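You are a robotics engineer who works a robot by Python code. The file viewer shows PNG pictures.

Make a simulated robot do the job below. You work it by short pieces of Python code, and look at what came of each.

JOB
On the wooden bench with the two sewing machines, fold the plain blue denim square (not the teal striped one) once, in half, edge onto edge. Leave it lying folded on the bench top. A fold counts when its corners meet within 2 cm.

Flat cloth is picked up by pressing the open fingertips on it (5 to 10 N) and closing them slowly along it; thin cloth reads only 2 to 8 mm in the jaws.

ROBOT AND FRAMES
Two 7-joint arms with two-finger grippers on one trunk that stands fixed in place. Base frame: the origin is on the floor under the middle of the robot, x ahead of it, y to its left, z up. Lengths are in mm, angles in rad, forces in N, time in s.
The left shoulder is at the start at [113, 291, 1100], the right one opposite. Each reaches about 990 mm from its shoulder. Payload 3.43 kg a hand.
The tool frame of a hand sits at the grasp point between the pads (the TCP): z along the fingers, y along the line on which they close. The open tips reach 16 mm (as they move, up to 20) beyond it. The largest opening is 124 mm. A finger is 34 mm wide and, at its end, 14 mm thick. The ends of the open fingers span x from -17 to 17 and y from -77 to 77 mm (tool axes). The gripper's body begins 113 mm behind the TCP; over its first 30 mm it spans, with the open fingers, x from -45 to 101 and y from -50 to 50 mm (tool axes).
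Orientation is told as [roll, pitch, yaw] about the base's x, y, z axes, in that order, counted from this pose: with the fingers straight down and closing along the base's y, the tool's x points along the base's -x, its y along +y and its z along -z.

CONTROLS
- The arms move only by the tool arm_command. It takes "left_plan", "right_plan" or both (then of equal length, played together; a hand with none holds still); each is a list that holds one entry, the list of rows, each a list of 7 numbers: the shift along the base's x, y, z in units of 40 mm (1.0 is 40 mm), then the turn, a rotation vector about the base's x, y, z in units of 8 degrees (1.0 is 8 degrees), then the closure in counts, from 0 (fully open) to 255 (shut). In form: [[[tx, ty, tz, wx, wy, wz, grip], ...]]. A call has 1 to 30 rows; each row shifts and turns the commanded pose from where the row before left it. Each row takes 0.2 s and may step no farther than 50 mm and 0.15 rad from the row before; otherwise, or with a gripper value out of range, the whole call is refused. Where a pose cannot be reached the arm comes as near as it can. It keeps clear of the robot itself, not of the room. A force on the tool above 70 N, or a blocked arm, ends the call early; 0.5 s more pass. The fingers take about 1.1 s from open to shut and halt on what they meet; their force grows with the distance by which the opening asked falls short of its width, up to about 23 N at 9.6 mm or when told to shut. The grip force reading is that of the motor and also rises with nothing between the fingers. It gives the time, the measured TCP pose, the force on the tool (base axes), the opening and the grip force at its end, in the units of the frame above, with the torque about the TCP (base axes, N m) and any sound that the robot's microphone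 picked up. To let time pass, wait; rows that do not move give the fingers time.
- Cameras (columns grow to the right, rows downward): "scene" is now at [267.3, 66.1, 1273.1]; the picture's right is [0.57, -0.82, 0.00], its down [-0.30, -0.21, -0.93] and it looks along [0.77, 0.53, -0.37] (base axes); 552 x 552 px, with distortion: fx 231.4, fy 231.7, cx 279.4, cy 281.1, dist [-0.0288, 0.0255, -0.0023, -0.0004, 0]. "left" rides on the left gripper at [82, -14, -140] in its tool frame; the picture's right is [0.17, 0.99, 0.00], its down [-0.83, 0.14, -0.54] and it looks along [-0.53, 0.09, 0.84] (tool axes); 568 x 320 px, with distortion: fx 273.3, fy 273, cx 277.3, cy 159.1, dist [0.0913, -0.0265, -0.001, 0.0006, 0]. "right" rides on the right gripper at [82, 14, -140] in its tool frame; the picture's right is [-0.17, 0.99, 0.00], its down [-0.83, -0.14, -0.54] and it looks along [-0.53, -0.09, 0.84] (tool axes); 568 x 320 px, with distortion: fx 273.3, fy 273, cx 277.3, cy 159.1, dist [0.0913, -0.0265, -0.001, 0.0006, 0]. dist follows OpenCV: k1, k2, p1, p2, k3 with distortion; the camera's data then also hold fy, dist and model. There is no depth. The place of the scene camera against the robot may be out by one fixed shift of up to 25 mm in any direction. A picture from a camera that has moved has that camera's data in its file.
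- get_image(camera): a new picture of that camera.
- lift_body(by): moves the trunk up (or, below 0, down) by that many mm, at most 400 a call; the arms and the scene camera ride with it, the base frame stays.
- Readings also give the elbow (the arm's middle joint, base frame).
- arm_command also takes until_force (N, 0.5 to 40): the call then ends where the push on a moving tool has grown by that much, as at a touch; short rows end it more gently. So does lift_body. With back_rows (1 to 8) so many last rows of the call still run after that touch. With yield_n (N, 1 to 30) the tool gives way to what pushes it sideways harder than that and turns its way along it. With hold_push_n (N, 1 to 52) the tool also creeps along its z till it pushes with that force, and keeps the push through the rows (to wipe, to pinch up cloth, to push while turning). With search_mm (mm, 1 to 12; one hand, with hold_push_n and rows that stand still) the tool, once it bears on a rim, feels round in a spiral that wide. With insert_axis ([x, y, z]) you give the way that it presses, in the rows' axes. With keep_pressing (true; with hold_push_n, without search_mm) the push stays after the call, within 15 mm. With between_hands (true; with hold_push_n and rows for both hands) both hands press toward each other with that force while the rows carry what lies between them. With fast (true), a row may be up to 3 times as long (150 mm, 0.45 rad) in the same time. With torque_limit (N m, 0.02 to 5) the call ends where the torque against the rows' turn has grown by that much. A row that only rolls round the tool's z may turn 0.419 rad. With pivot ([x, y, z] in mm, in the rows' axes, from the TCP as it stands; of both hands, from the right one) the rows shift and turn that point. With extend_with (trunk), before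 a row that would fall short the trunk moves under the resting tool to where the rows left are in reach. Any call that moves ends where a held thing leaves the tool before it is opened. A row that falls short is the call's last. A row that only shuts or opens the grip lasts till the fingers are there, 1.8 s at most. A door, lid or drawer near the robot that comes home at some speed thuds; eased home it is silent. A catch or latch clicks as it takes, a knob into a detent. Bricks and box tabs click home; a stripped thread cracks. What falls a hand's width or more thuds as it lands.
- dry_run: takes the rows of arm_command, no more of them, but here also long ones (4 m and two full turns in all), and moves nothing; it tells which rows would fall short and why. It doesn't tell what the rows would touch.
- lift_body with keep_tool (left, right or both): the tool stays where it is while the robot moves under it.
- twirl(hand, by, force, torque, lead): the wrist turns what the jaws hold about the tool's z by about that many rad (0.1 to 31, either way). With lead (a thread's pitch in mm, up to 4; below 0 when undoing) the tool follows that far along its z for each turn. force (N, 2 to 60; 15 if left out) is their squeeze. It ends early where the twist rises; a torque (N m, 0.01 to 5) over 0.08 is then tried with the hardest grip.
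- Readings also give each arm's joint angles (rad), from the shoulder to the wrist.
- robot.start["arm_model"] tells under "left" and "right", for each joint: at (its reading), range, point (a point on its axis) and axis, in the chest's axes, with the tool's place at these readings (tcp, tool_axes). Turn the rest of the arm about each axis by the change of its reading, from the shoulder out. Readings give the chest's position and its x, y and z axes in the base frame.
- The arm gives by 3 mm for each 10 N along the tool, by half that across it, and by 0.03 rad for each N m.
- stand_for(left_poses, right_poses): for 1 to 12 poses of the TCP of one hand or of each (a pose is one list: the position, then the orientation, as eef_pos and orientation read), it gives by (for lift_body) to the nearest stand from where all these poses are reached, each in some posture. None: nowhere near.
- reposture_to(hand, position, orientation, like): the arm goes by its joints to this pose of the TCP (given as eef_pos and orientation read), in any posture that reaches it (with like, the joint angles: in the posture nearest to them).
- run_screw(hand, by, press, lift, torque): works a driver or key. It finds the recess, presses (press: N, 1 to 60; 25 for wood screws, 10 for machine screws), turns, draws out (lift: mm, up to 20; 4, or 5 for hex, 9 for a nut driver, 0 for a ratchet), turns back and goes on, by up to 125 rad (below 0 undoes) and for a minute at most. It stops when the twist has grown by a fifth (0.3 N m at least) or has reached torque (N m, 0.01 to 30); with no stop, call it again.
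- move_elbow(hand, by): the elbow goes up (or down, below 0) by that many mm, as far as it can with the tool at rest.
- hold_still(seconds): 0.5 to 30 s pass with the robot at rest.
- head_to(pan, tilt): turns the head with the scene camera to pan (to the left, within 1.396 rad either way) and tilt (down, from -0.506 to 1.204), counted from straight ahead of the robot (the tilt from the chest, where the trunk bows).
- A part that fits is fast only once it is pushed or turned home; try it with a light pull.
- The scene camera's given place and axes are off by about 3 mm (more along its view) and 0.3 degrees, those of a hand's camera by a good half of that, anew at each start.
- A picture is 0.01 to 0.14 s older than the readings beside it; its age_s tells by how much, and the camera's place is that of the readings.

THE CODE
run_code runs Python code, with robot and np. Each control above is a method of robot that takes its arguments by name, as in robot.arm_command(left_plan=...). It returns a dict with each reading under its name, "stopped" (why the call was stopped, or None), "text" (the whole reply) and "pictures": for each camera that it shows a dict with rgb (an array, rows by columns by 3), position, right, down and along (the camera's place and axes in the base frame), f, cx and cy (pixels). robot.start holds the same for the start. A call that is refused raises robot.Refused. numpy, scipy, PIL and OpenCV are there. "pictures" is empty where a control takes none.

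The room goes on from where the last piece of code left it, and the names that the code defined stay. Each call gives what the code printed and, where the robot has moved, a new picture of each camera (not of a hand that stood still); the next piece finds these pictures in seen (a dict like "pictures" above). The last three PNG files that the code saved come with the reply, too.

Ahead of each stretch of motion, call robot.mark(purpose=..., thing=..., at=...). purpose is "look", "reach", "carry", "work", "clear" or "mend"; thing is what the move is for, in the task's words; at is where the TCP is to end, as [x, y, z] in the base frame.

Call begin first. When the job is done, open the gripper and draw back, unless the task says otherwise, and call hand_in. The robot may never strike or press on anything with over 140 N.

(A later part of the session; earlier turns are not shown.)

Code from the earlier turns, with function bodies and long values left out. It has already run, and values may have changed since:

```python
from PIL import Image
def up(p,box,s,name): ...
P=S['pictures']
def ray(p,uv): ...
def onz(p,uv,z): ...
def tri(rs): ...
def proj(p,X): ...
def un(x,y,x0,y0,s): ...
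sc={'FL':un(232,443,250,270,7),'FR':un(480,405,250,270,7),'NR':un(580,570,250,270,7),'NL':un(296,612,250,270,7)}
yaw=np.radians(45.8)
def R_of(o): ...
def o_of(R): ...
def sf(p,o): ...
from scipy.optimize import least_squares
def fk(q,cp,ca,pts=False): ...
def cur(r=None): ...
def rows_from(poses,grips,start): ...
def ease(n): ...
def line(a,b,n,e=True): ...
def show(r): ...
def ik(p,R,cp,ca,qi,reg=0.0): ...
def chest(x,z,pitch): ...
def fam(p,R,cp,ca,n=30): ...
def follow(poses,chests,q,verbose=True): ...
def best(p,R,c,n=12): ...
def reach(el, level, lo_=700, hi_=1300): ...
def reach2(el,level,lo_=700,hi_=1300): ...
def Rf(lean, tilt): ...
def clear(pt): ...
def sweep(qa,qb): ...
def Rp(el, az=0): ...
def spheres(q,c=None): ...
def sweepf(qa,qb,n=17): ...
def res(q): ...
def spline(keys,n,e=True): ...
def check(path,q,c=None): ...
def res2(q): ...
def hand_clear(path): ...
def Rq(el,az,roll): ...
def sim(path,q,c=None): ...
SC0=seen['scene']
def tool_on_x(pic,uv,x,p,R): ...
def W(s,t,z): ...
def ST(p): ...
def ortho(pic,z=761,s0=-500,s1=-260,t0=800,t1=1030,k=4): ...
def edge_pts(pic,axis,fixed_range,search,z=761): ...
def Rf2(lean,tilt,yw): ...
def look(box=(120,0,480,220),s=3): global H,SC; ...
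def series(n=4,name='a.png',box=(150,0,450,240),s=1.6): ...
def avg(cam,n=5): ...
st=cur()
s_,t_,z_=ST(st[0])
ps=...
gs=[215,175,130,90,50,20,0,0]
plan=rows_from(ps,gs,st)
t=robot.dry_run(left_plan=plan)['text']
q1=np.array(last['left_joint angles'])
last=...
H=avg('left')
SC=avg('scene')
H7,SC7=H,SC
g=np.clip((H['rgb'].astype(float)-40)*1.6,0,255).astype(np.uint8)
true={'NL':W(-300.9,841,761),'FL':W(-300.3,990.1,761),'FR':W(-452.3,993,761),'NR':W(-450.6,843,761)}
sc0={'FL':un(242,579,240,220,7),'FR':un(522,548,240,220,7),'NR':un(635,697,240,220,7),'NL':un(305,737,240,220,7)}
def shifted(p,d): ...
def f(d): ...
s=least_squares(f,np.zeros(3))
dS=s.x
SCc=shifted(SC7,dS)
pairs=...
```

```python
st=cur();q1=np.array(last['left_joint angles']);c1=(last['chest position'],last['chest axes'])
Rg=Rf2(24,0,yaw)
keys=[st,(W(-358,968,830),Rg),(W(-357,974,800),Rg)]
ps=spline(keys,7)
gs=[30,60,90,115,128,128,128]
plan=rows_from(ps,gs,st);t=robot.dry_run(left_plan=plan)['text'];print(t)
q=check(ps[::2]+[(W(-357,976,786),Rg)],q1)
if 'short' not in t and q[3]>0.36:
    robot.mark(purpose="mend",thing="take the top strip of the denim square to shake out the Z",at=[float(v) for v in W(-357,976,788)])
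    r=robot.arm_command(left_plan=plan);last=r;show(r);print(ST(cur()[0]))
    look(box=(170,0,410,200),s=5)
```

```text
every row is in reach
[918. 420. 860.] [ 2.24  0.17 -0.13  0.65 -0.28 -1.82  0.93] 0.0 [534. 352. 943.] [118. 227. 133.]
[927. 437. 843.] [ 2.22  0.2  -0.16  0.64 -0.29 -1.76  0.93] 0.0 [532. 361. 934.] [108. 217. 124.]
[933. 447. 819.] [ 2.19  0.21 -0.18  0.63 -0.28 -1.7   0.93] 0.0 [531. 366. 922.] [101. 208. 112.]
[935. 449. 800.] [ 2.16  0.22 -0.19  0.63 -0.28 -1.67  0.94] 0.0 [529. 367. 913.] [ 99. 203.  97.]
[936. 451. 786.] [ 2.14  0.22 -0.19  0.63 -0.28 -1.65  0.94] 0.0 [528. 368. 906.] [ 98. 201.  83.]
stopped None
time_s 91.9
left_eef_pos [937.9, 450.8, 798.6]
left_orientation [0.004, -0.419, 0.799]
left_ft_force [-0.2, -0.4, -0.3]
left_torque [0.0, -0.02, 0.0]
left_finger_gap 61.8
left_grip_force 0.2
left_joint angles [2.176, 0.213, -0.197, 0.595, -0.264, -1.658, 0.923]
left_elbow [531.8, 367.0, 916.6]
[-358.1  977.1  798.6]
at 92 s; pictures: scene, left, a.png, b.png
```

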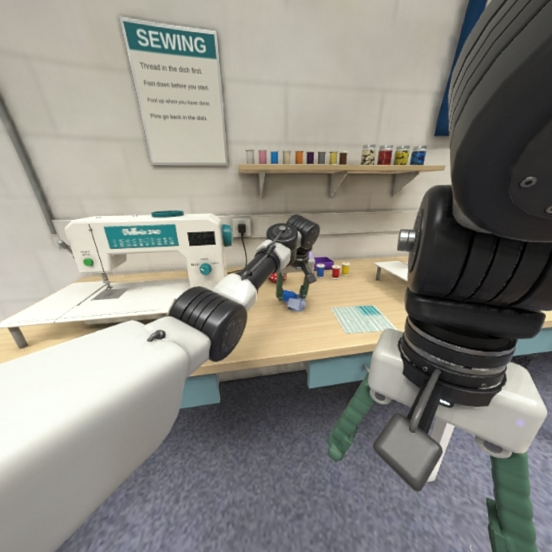

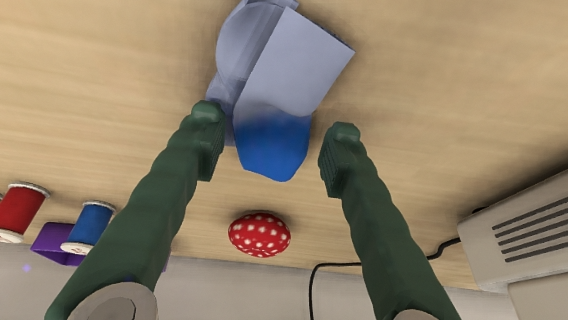

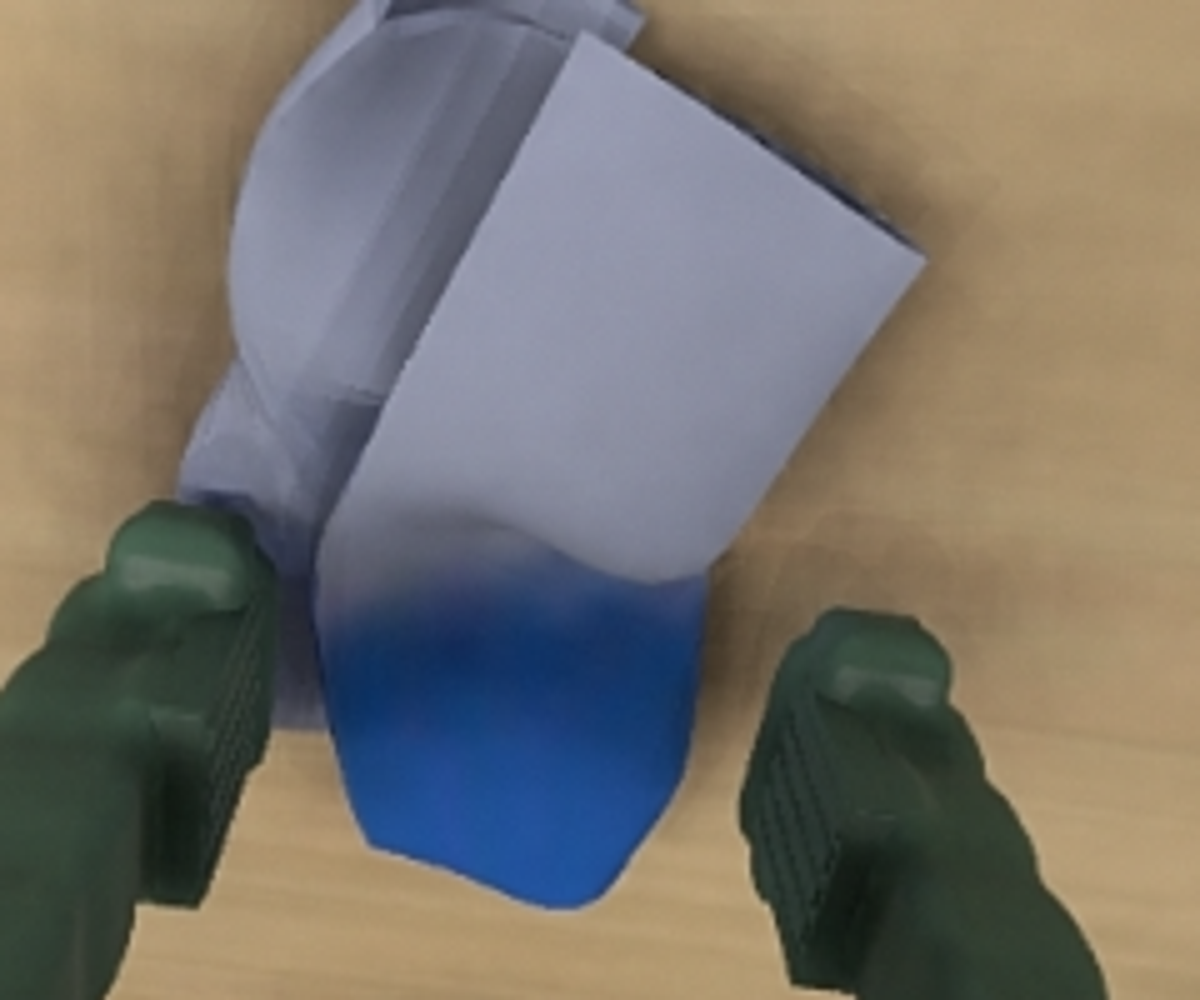

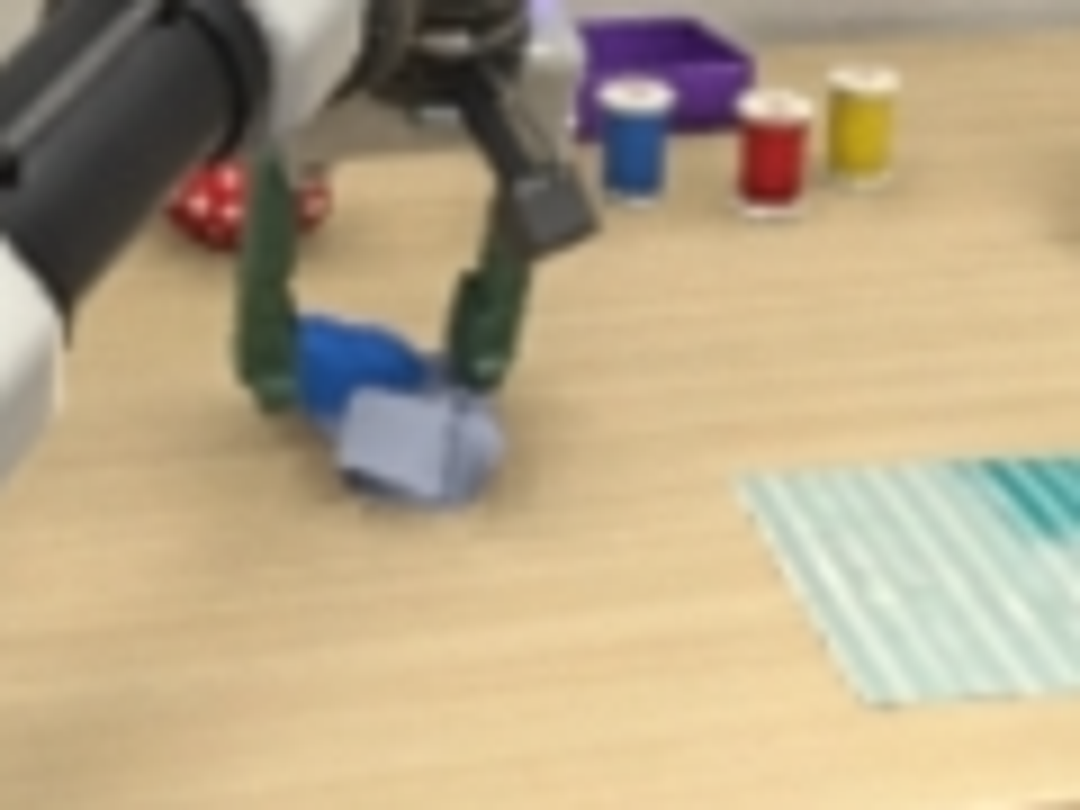

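```python
H8=avg('left')
pairs={'NR':((620,182),(582,31)),'v1 near':((966,408),(929,261)),'FR':((333,1145),(370,845)),'v1 far':((600,1212),(580,905)),'hump':((705,757),(660,583)),'v0 mid':((305,790),(317,570)),'bottom corner':((683,165),(647,18)),'notch':((250,512),(242,358)),'2nd edge':((435,175),(375,28))}
for k,(a,b) in pairs.items():
    x,e=tri([ray(H7,un(*a,215,5,8)),ray(H8,un(*b,170,0,5))]);print(k,ST(x),e)
g=np.clip((H8['rgb'].astype(float)-40)*1.7,0,255).astype(np.uint8)
Image.fromarray(g).crop((190,0,370,130)).resize((1440,1040),Image.LANCZOS).save('a.png')
```

```text
NR [-366.1  912.9  761. ] [0.1, 0.1]
v1 near [-330.8  920.5  774.6] [0.1, 0.1]
FR [-378.3 1047.8  770.1] [0.2, 0.2]
v1 far [-341.8 1040.7  780.6] [0.4, 0.4]
hump [-347.5  956.7  785.7] [0.5, 0.5]
v0 mid [-389.2  993.   759.5] [0.7, 0.7]
bottom corner [-360.5  911.   759.9] [0.1, 0.1]
notch [-397.   948.4  770.3] [0.2, 0.2]
2nd edge [-383.   904.5  782.4] [0.0, 0.0]
at 92 s; pictures: a.png
```

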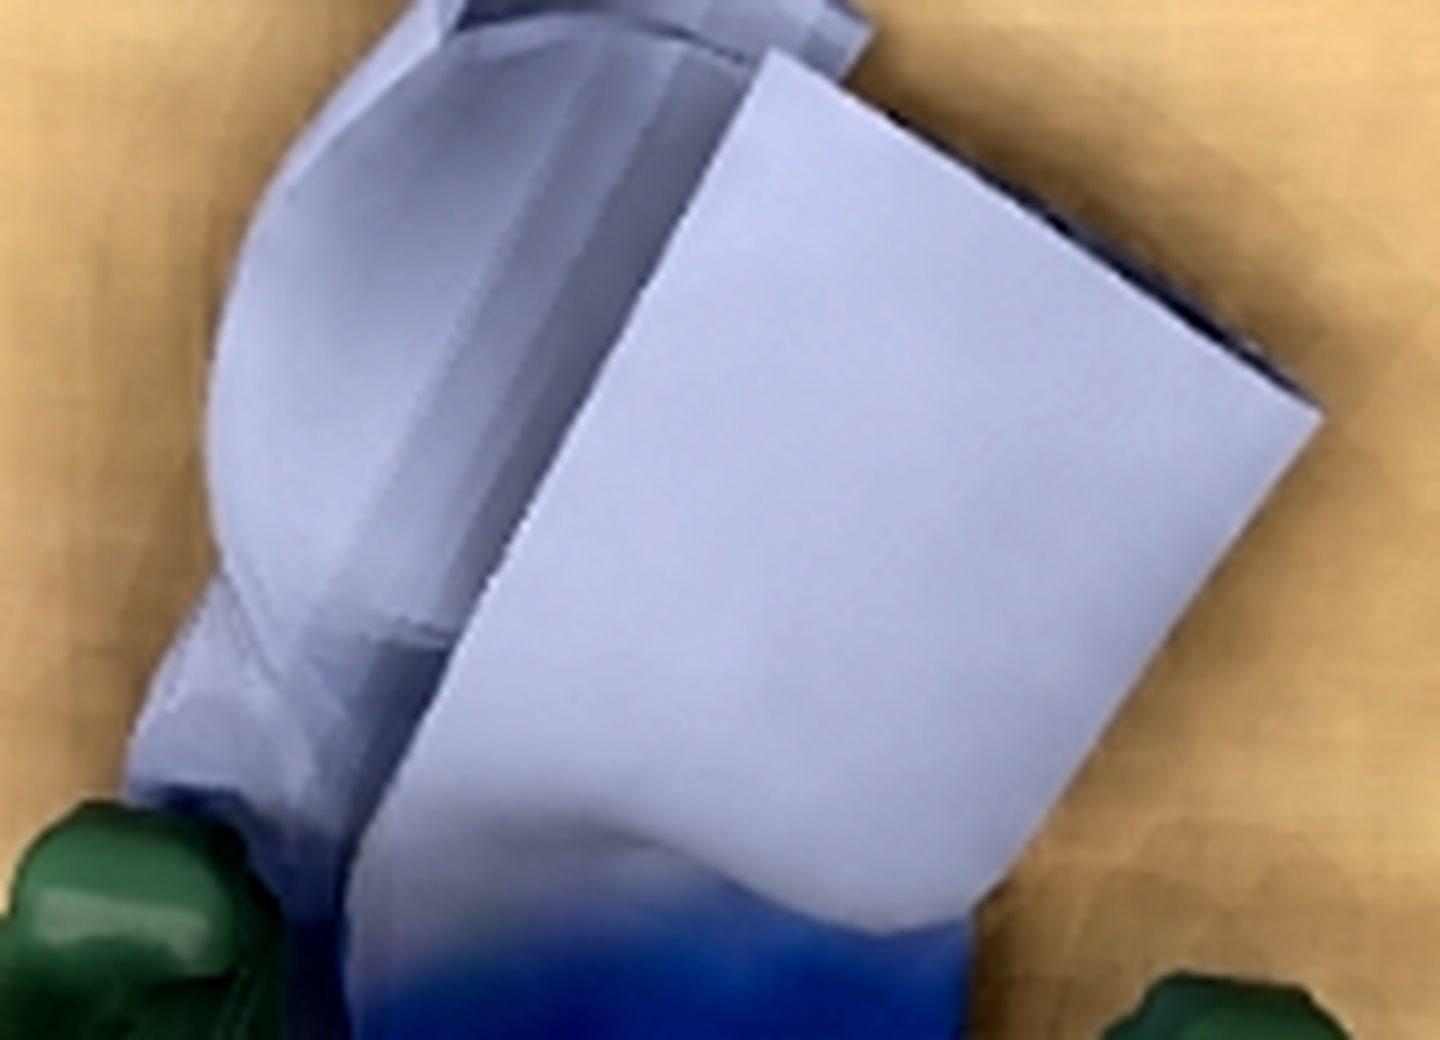

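```python
st=cur();s_,t_,z_=ST(st[0])
zs=[794,790,788,787.5,787,786.5,786,785.5]
gs=[128,138,156,175,194,212,229,245]
ps=[(W(s_-0.6*i,t_-1,z),Rg) for i,z in enumerate(zs)]
robot.mark(purpose="mend",thing="pinch the top strip of the denim square",at=[float(v) for v in ps[-1][0]])
r=robot.arm_command(left_plan=rows_from(ps,gs,st));last=r;show(r);print(ST(cur()[0]))
look(box=(170,0,410,220),s=5)
```

```text
stopped stopped in row 8 (left hand): the held thing left the tool; the commanded pose is now the measured one
time_s 104.7
left_eef_pos [939.9, 446.3, 785.1]
left_orientation [0.006, -0.417, 0.797]
left_ft_force [-0.4, 0.3, -0.2]
left_torque [0.01, 0.0, -0.01]
left_finger_gap 3.8
left_grip_force 0.1
left_joint angles [2.159, 0.208, -0.206, 0.592, -0.257, -1.641, 0.927]
left_elbow [533.2, 363.4, 910.9]
[-362.7  975.2  785.1]
at 105 s; pictures: scene, left, a.png, b.png
```

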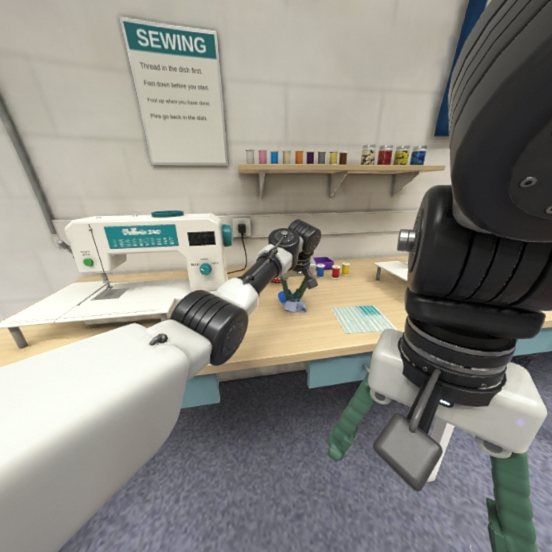

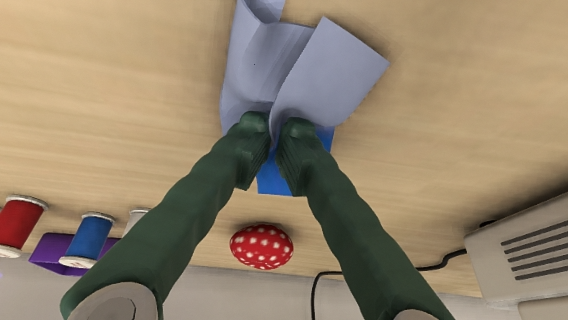

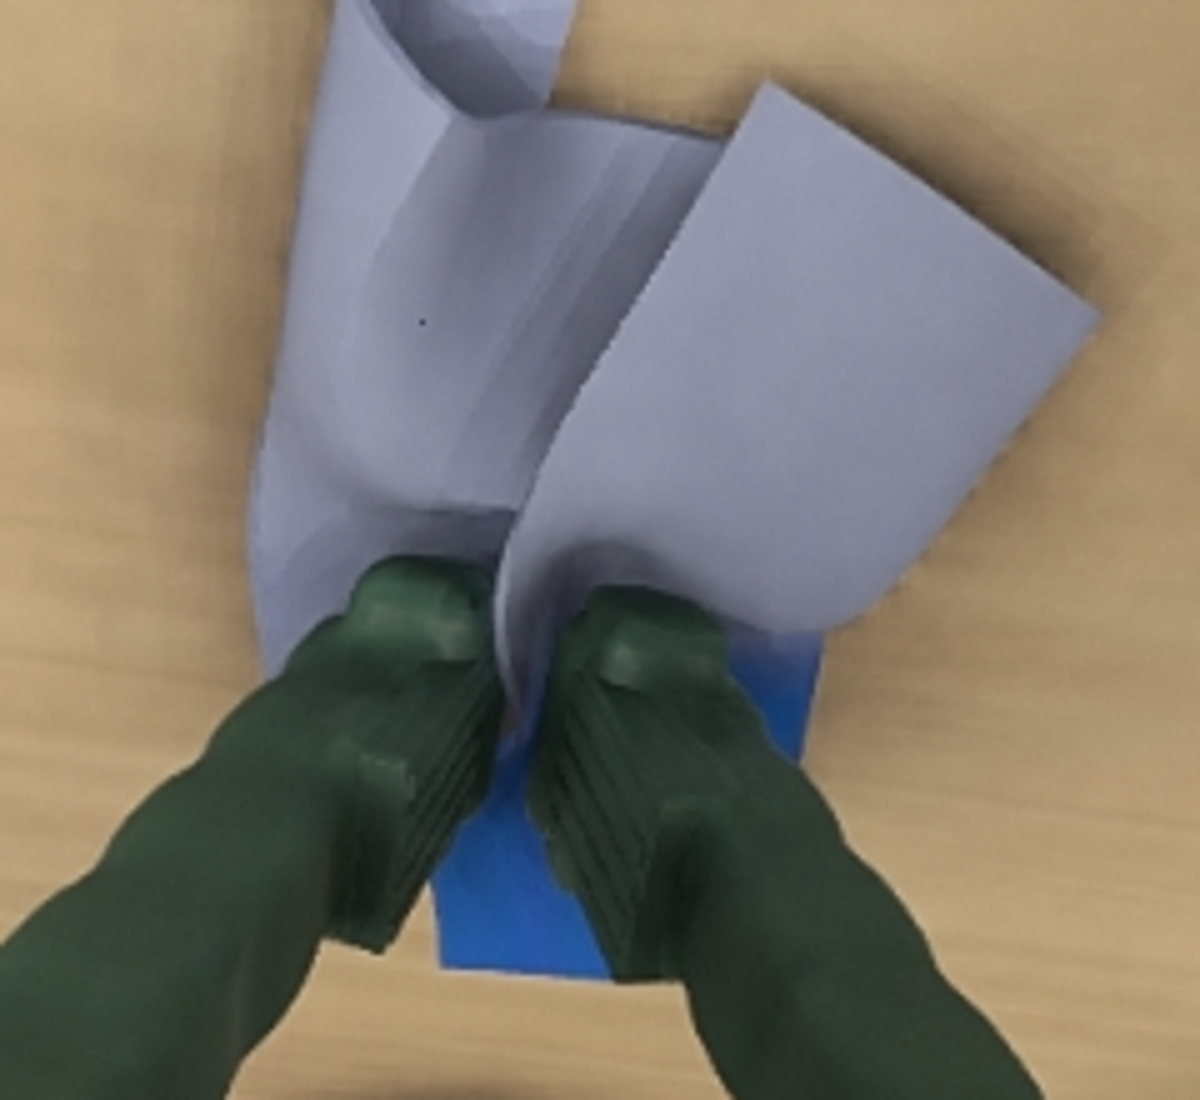

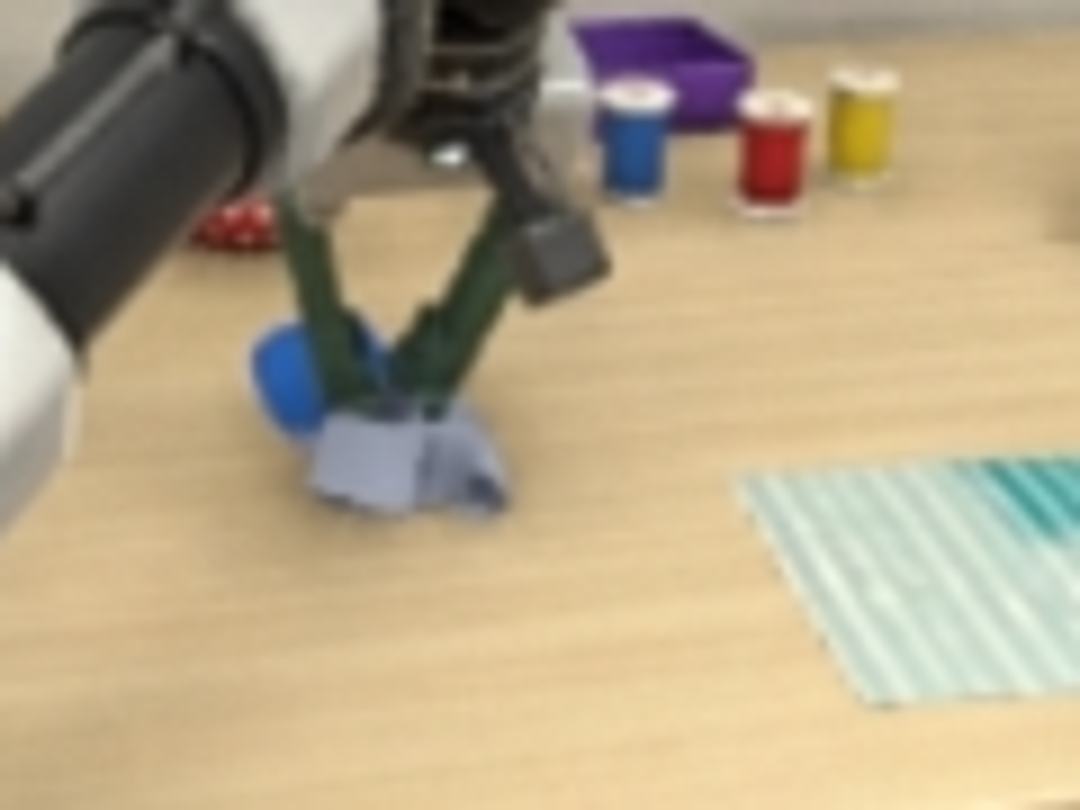

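```python
r=robot.arm_command(left_plan=[[[0,0,0,0,0,0,252]]]);last=r;show(r)
series(4,box=(190,0,400,210),s=2.6)
```

```text
stopped None
time_s 105.6
left_eef_pos [940.0, 446.1, 785.2]
left_orientation [0.006, -0.417, 0.797]
left_ft_force [-1.1, -2.1, 0.1]
left_torque [0.01, 0.04, 0.0]
left_finger_gap 1.5
left_grip_force 20.9
left_joint angles [2.159, 0.206, -0.206, 0.592, -0.257, -1.641, 0.927]
left_elbow [533.2, 363.4, 910.9]
None None None None
at 109 s; pictures: scene, a.png
```

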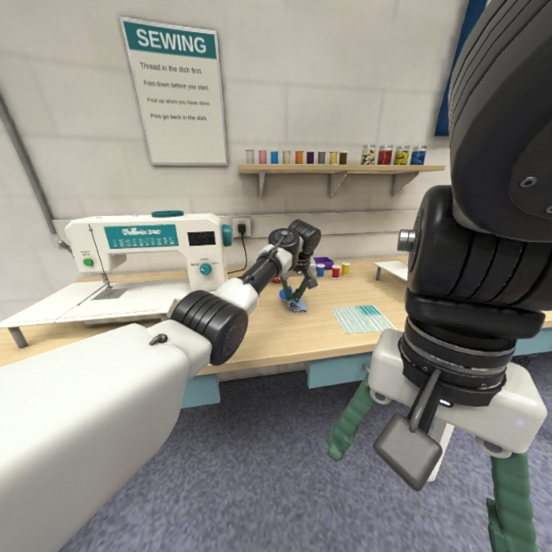

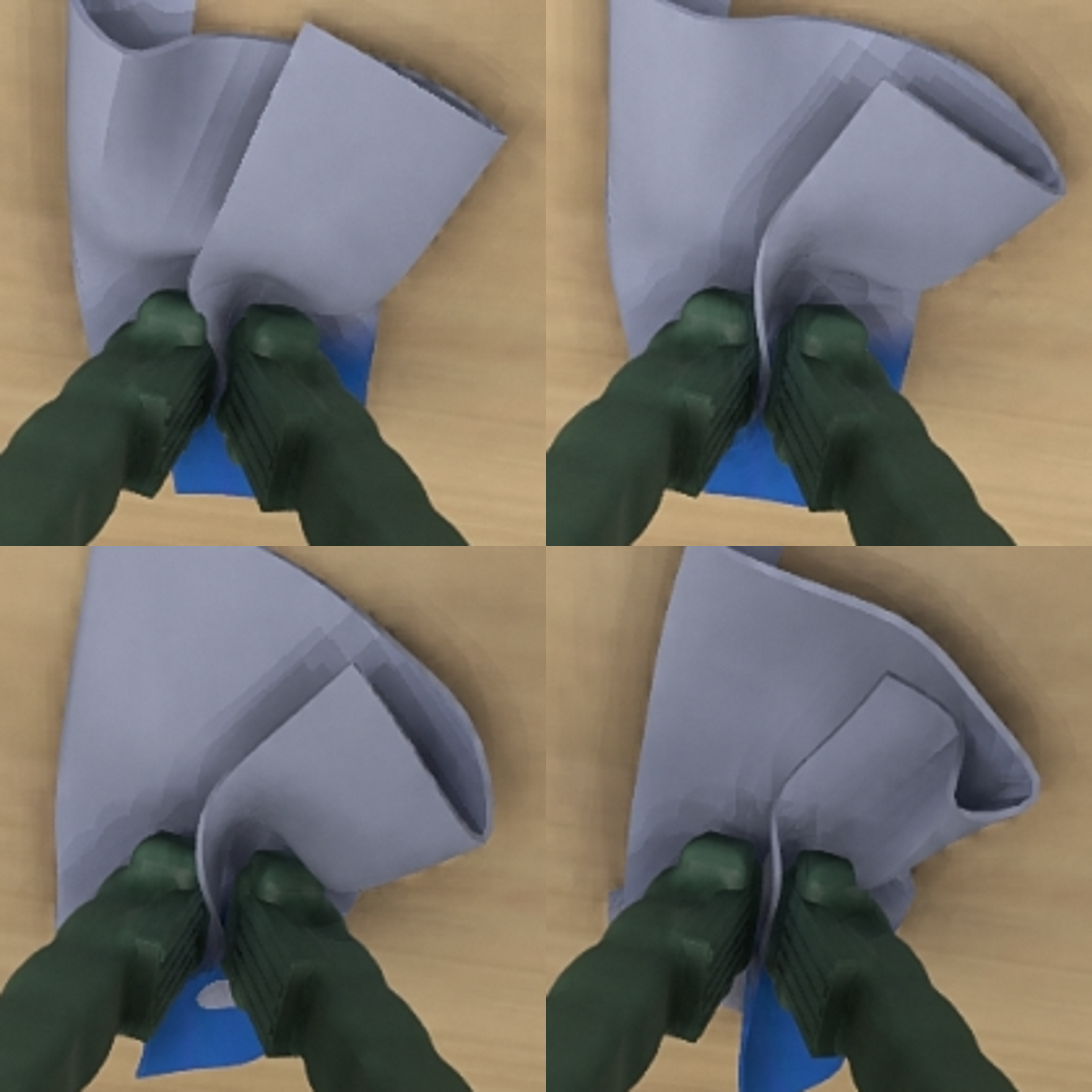

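```python
r=robot.arm_command(left_plan=[[[0,0,0,0,0,0,249]]]);last=r;show(r)
series(2,box=(170,0,420,220),s=2.6)
SC=robot.get_image(camera='scene')['pictures']['scene'];up(SC,(260,265,340,325),12,'b.png')
```

```text
stopped None
time_s 112.9
left_eef_pos [939.9, 446.3, 785.1]
left_orientation [0.006, -0.417, 0.797]
left_ft_force [0.9, 0.4, 1.1]
left_torque [-0.02, 0.02, 0.01]
left_finger_gap 2.8
left_grip_force 0.1
left_joint angles [2.159, 0.208, -0.206, 0.592, -0.257, -1.641, 0.927]
left_elbow [533.2, 363.4, 910.9]
None None
at 113 s; pictures: scene, a.png, b.png
```

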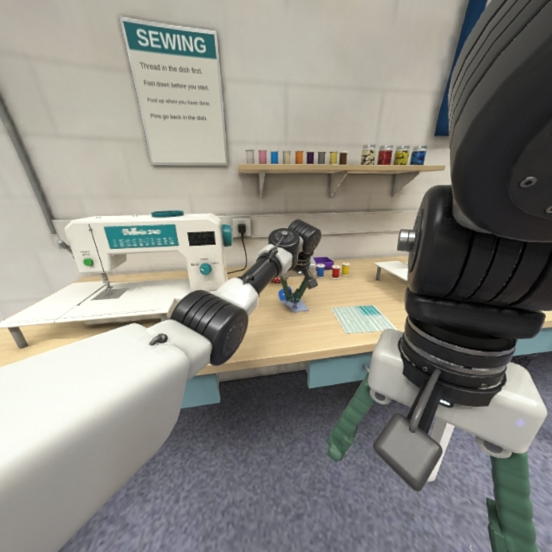

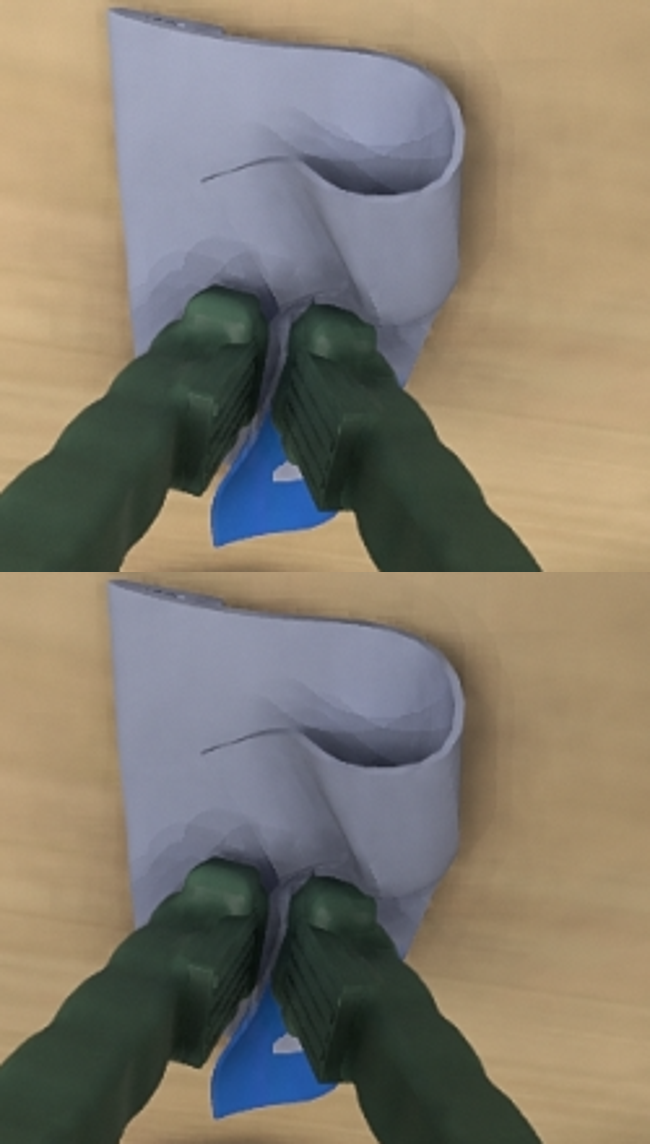

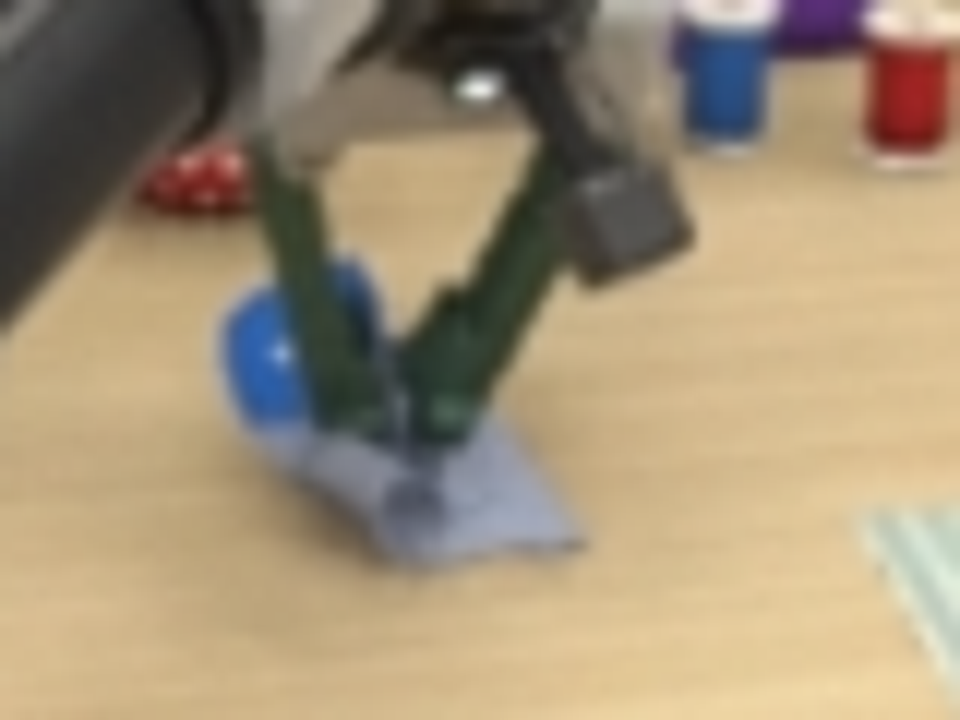

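```python
st=cur();s_,t_,z_=ST(st[0])
ps=[(W(s_,t_,z_+d),Rg) for d in (3,8,14,20,25)]
robot.mark(purpose="mend",thing="lift the denim square by its edge so that it hangs open",at=[float(v) for v in W(s_,t_,z_+150)])
r=robot.arm_command(left_plan=rows_from(ps,[249]*5,st));last=r;show(r);print(ST(cur()[0]))
def look2(box=(150,0,430,230),s=4,sbox=(255,250,345,325),ss=12):
    global H,SC
    H=robot.get_image(camera='left')['pictures']['left'];SC=robot.get_image(camera='scene')['pictures']['scene']
    up(H,box,s,'a.png');up(SC,sbox,ss,'b.png')
look2()
```

```text
stopped None
time_s 114.3
left_eef_pos [939.5, 445.1, 812.0]
left_orientation [0.006, -0.417, 0.797]
left_ft_force [0.0, -0.3, 0.2]
left_torque [0.0, -0.01, 0.02]
left_finger_gap 2.8
left_grip_force 0.1
left_joint angles [2.211, 0.201, -0.209, 0.555, -0.248, -1.655, 0.911]
left_elbow [532.2, 357.9, 929.9]
[-363.2  974.1  812. ]
at 114 s; pictures: scene, left, a.png, b.png
```

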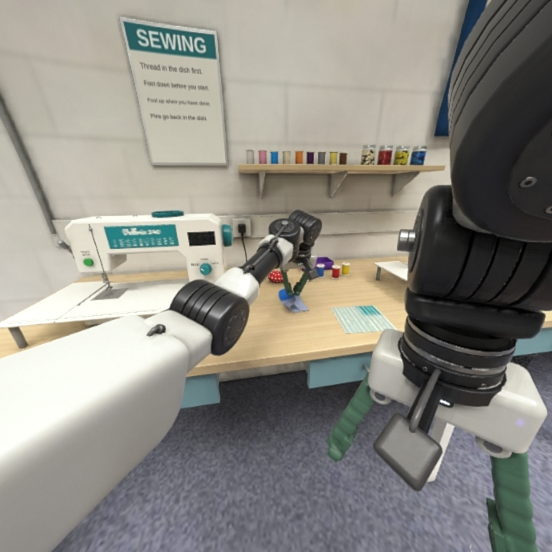

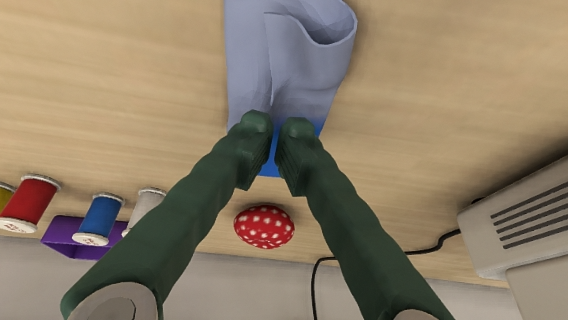

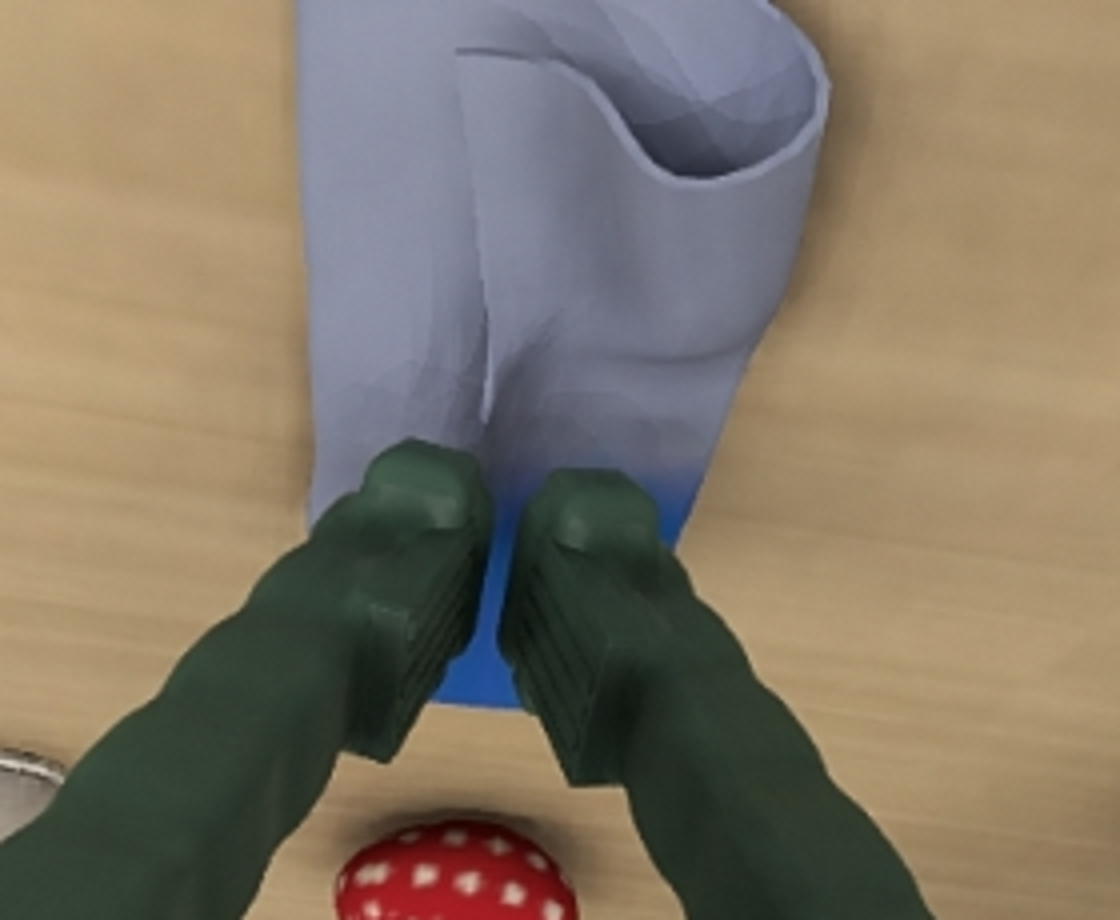

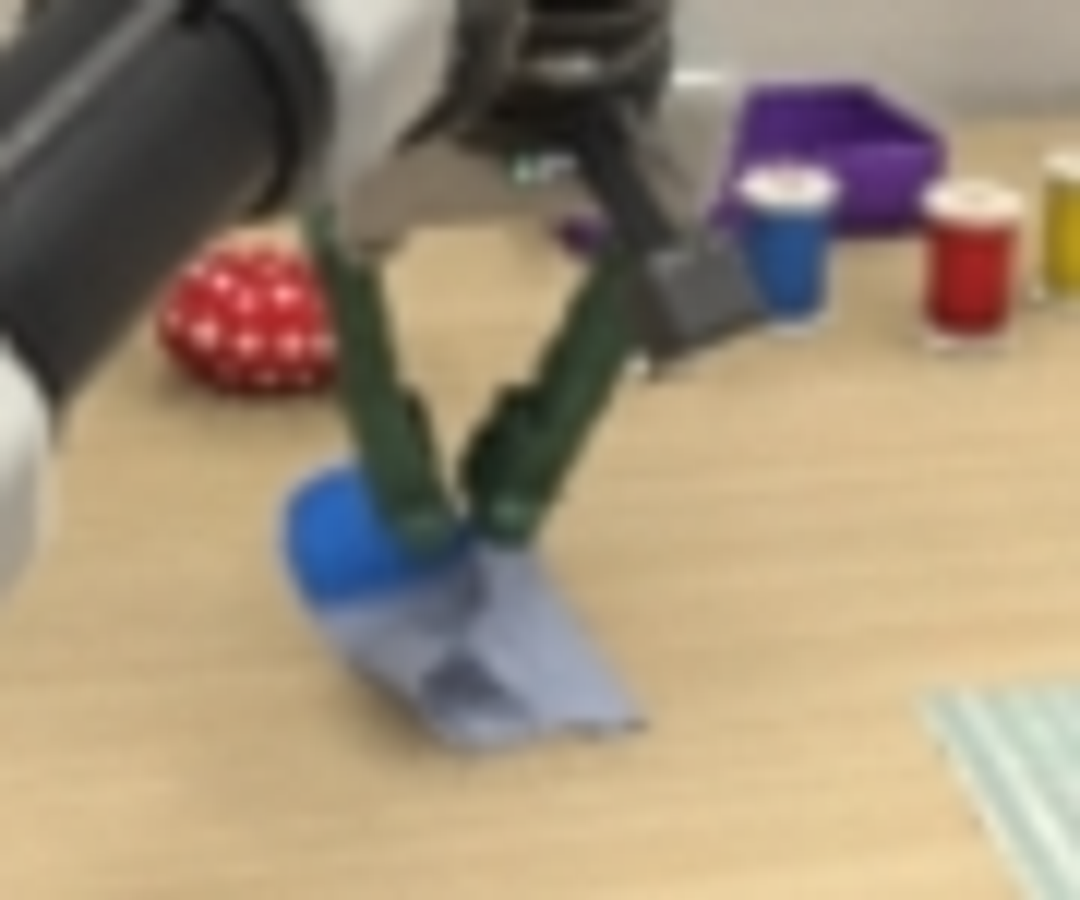

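```python
robot.mark(purpose="mend",thing="find a gentle grip setting for one layer of denim",at=[float(v) for v in cur()[0]])
for g in (250,251,252):
    r=robot.arm_command(left_plan=[[[0,0,0,0,0,0,g]]]);last=r
    print(g,r['time_s'],r['left_finger_gap'],r['left_grip_force'])
    if r['left_grip_force']>5: break
```

```text
250 114.5 2.8 0.1
251 115.4 0.1 19.5
at 115 s; pictures: scene, left
```

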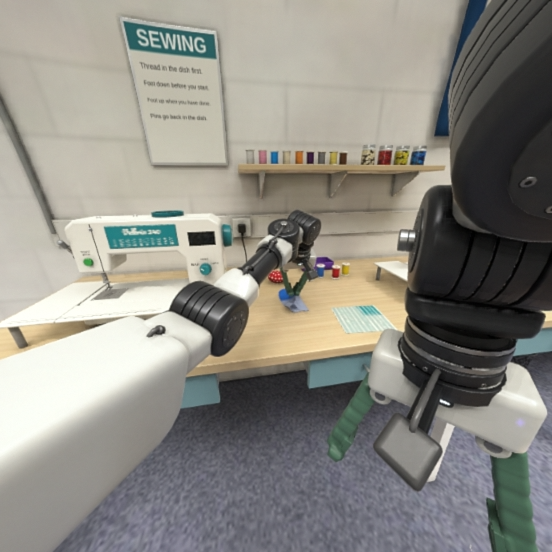

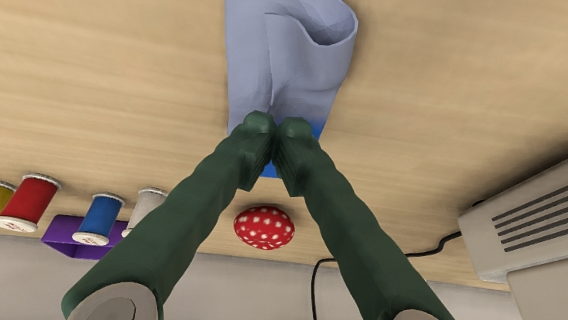

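```python
H9=avg('left');SC9=avg('scene');SCc=shifted(SC9,dS)
Image.fromarray(np.hstack([ortho(H9,z=765,s0=-440,s1=-300,t0=890,t1=1080,k=5),ortho(SCc,z=765,s0=-440,s1=-300,t0=890,t1=1080,k=5)])).save('a.png')
c1=(last['chest position'],last['chest axes']);q1=np.array(last['left_joint angles'])
for tt in (940,960):
  for lean in (24,30):
    print('t',tt,'lean',lean)
    path=[(W(s,t,z),Rf2(lean,tl,yaw)) for s,t,z,tl in [(-362,975,830,5),(-345,965,880,15),(-315,tt,930,25),(-345,tt,900,20),(-385,tt,860,15),(-350,tt,840,30),(-315,tt,800,45)]]
    check(path,q1)
```

```text
t 940 lean 24
[939. 447. 830.] [ 2.17  0.21 -0.11  0.68 -0.26 -1.69  0.91] 0.0 [529. 369. 916.] [ 91. 203. 106.]
[920. 451. 880.] [ 2.1   0.2   0.1   0.96 -0.27 -1.8   0.88] 0.0 [525. 371. 890.] [ 71. 195.  83.]
[881. 454. 930.] [ 2.05  0.15  0.29  1.24 -0.26 -1.93  0.81] 0.0 [524. 356. 870.] [ 40. 201.  73.]
[903. 433. 900.] [ 2.05  0.15  0.17  1.14 -0.25 -1.87  0.86] 0.0 [524. 355. 870.] [ 76. 206.  73.]
[931. 405. 860.] [ 2.07  0.15  0.03  0.97 -0.23 -1.78  0.92] 0.0 [527. 349. 878.] [111. 212.  81.]
[906. 430. 840.] [ 1.87  0.08  0.34  1.3  -0.24 -1.75  0.82] 0.0 [506. 333. 804.] [ 59. 185.  57.]
[881. 454. 800.] [ 1.78 -0.08  0.73  1.51 -0.29 -1.67  0.63] 0.0 [490. 282. 765.] [ 13. 124.  27.]
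t 940 lean 30
[939. 447. 830.] [ 2.08  0.23 -0.17  0.86 -0.26 -1.69  0.95] 0.0 [523. 373. 883.] [104. 191.  77.]
[920. 451. 880.] [ 2.03  0.22  0.03  1.09 -0.26 -1.77  0.91] 0.0 [519. 374. 864.] [ 83. 189.  63.]
[881. 454. 930.] [ 1.99  0.16  0.22  1.34 -0.24 -1.89  0.85] 0.0 [518. 359. 848.] [ 49. 197.  58.]
[903. 433. 900.] [ 1.99  0.17  0.1   1.24 -0.24 -1.84  0.9 ] 0.0 [518. 360. 848.] [ 83. 200.  57.]
[931. 405. 860.] [ 2.    0.17 -0.05  1.08 -0.22 -1.75  0.96] 0.0 [521. 355. 854.] [126. 205.  63.]
[906. 430. 840.] [ 1.81  0.11  0.25  1.39 -0.23 -1.7   0.88] 0.0 [496. 340. 783.] [ 71. 185.  54.]
[881. 454. 800.] [ 1.7  -0.07  0.64  1.58 -0.29 -1.59  0.71] 0.0 [474. 283. 740.] [ 25. 130.  23.]
t 960 lean 24
[939. 447. 830.] [ 2.17  0.21 -0.11  0.68 -0.26 -1.69  0.91] 0.0 [529. 369. 916.] [ 91. 203. 106.]
[920. 451. 880.] [ 2.1   0.2   0.1   0.96 -0.27 -1.8   0.88] 0.0 [525. 371. 890.] [ 71. 195.  83.]
[895. 469. 930.] [ 2.09  0.17  0.29  1.15 -0.27 -1.88  0.81] 0.0 [525. 366. 884.] [ 32. 196.  79.]
[917. 448. 900.] [ 2.09  0.18  0.17  1.04 -0.26 -1.82  0.86] 0.0 [526. 365. 886.] [ 70. 199.  81.]
[945. 420. 860.] [ 2.12  0.17  0.02  0.85 -0.22 -1.71  0.9 ] 0.0 [529. 357. 897.] [ 97. 208.  93.]
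[920. 444. 840.] [ 1.91  0.11  0.35  1.21 -0.25 -1.71  0.81] 0.0 [510. 345. 818.] [ 43. 175.  52.]
[895. 469. 800.] [ 1.81 -0.04  0.74  1.43 -0.32 -1.63  0.64] 0.0 [495. 298. 774.] [  1. 115.  25.]
t 960 lean 30
[939. 447. 830.] [ 2.08  0.23 -0.17  0.86 -0.26 -1.69  0.95] 0.0 [523. 373. 883.] [104. 191.  77.]
[920. 451. 880.] [ 2.03  0.22  0.03  1.09 -0.26 -1.77  0.91] 0.0 [519. 374. 864.] [ 83. 189.  63.]
[895. 469. 930.] [ 2.02  0.18  0.22  1.26 -0.26 -1.84  0.85] 0.0 [519. 368. 860.] [ 39. 191.  62.]
[917. 448. 900.] [ 2.02  0.19  0.1   1.15 -0.25 -1.78  0.9 ] 0.0 [520. 368. 861.] [ 75. 194.  63.]
[945. 420. 860.] [ 2.05  0.19 -0.05  0.98 -0.22 -1.69  0.95] 0.0 [523. 361. 870.] [112. 201.  71.]
[920. 444. 840.] [ 1.84  0.13  0.26  1.31 -0.24 -1.65  0.87] 0.0 [500. 349. 795.] [ 63. 176.  48.]
[895. 469. 800.] [ 1.73 -0.03  0.65  1.5  -0.32 -1.55  0.72] 0.0 [480. 297. 749.] [ 11. 120.  16.]
at 115 s; pictures: a.png
```

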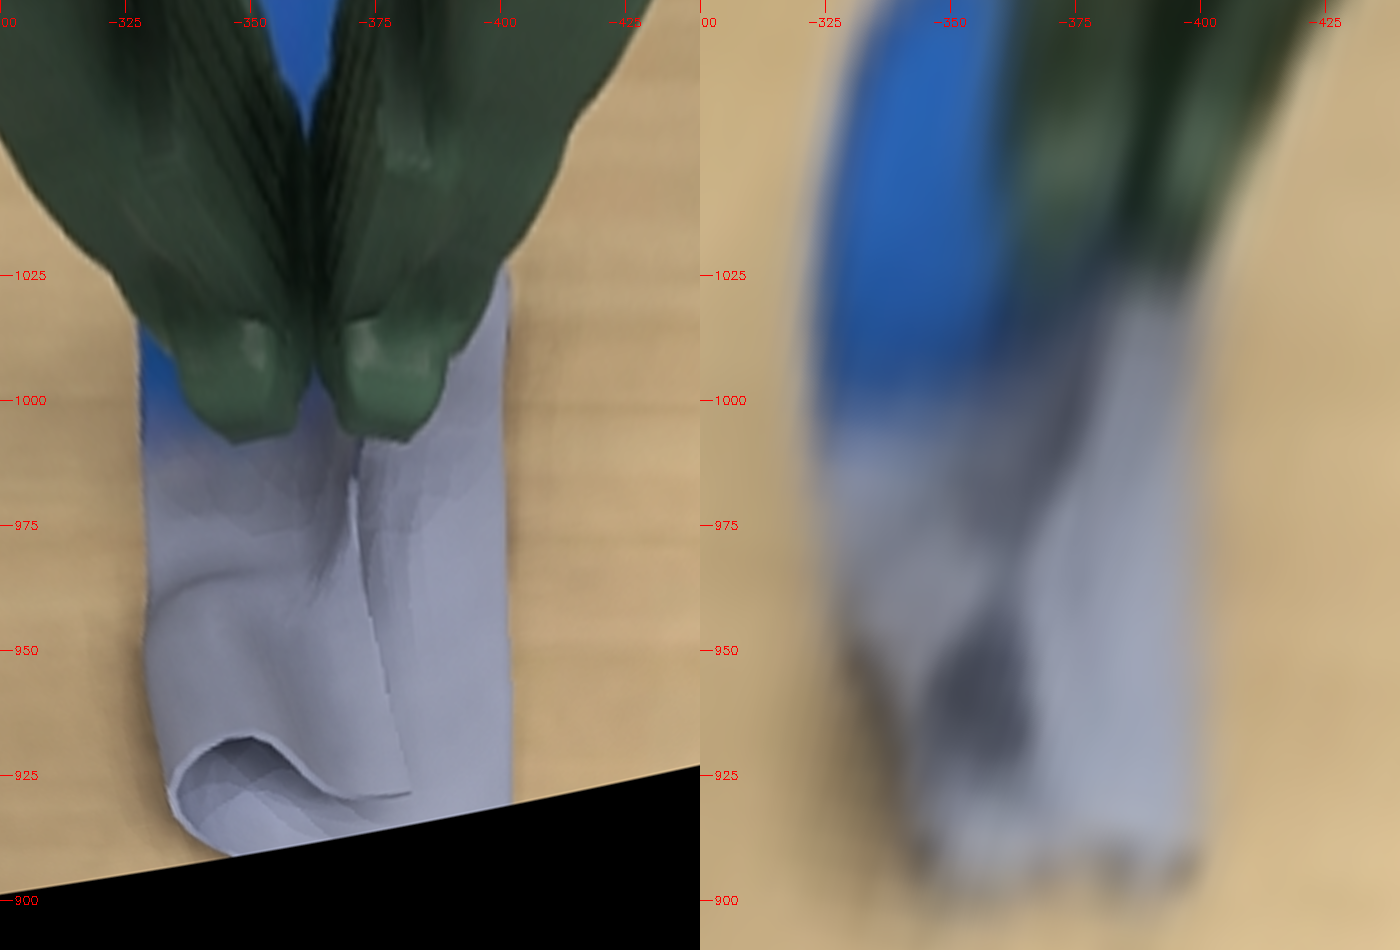

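```python
st=cur()
Rg=Rf2(21,3,yaw)
ps=[(W(-362,976,808),Rf2(23,1,yaw)),(W(-361.5,977,801),Rf2(22,2,yaw)),(W(-361.5,978,794),Rg),(W(-361.5,978,789),Rg),(W(-361.5,978,786.5),Rg)]
gs=[215,193,193,193,193]
plan=rows_from(ps,gs,st);t=robot.dry_run(left_plan=plan)['text'];print(t)
robot.mark(purpose="mend",thing="take the free edge of the denim square again",at=[float(v) for v in ps[-1][0]])
r=robot.arm_command(left_plan=plan,until_force=6);last=r;show(r);print(ST(cur()[0]))
look2(box=(170,20,410,220),s=5)
```

```text
every row is in reach
stopped None
time_s 117.0
left_eef_pos [940.6, 449.2, 786.6]
left_orientation [-0.052, -0.372, 0.82]
left_ft_force [0.3, 0.6, 0.5]
left_torque [0.01, -0.01, 0.04]
left_finger_gap 30.1
left_grip_force 0.0
left_joint angles [2.168, 0.211, -0.131, 0.574, -0.251, -1.635, 0.901]
left_elbow [531.1, 366.8, 916.7]
[-361.2  977.8  786.6]
at 117 s; pictures: scene, left, a.png, b.png
```

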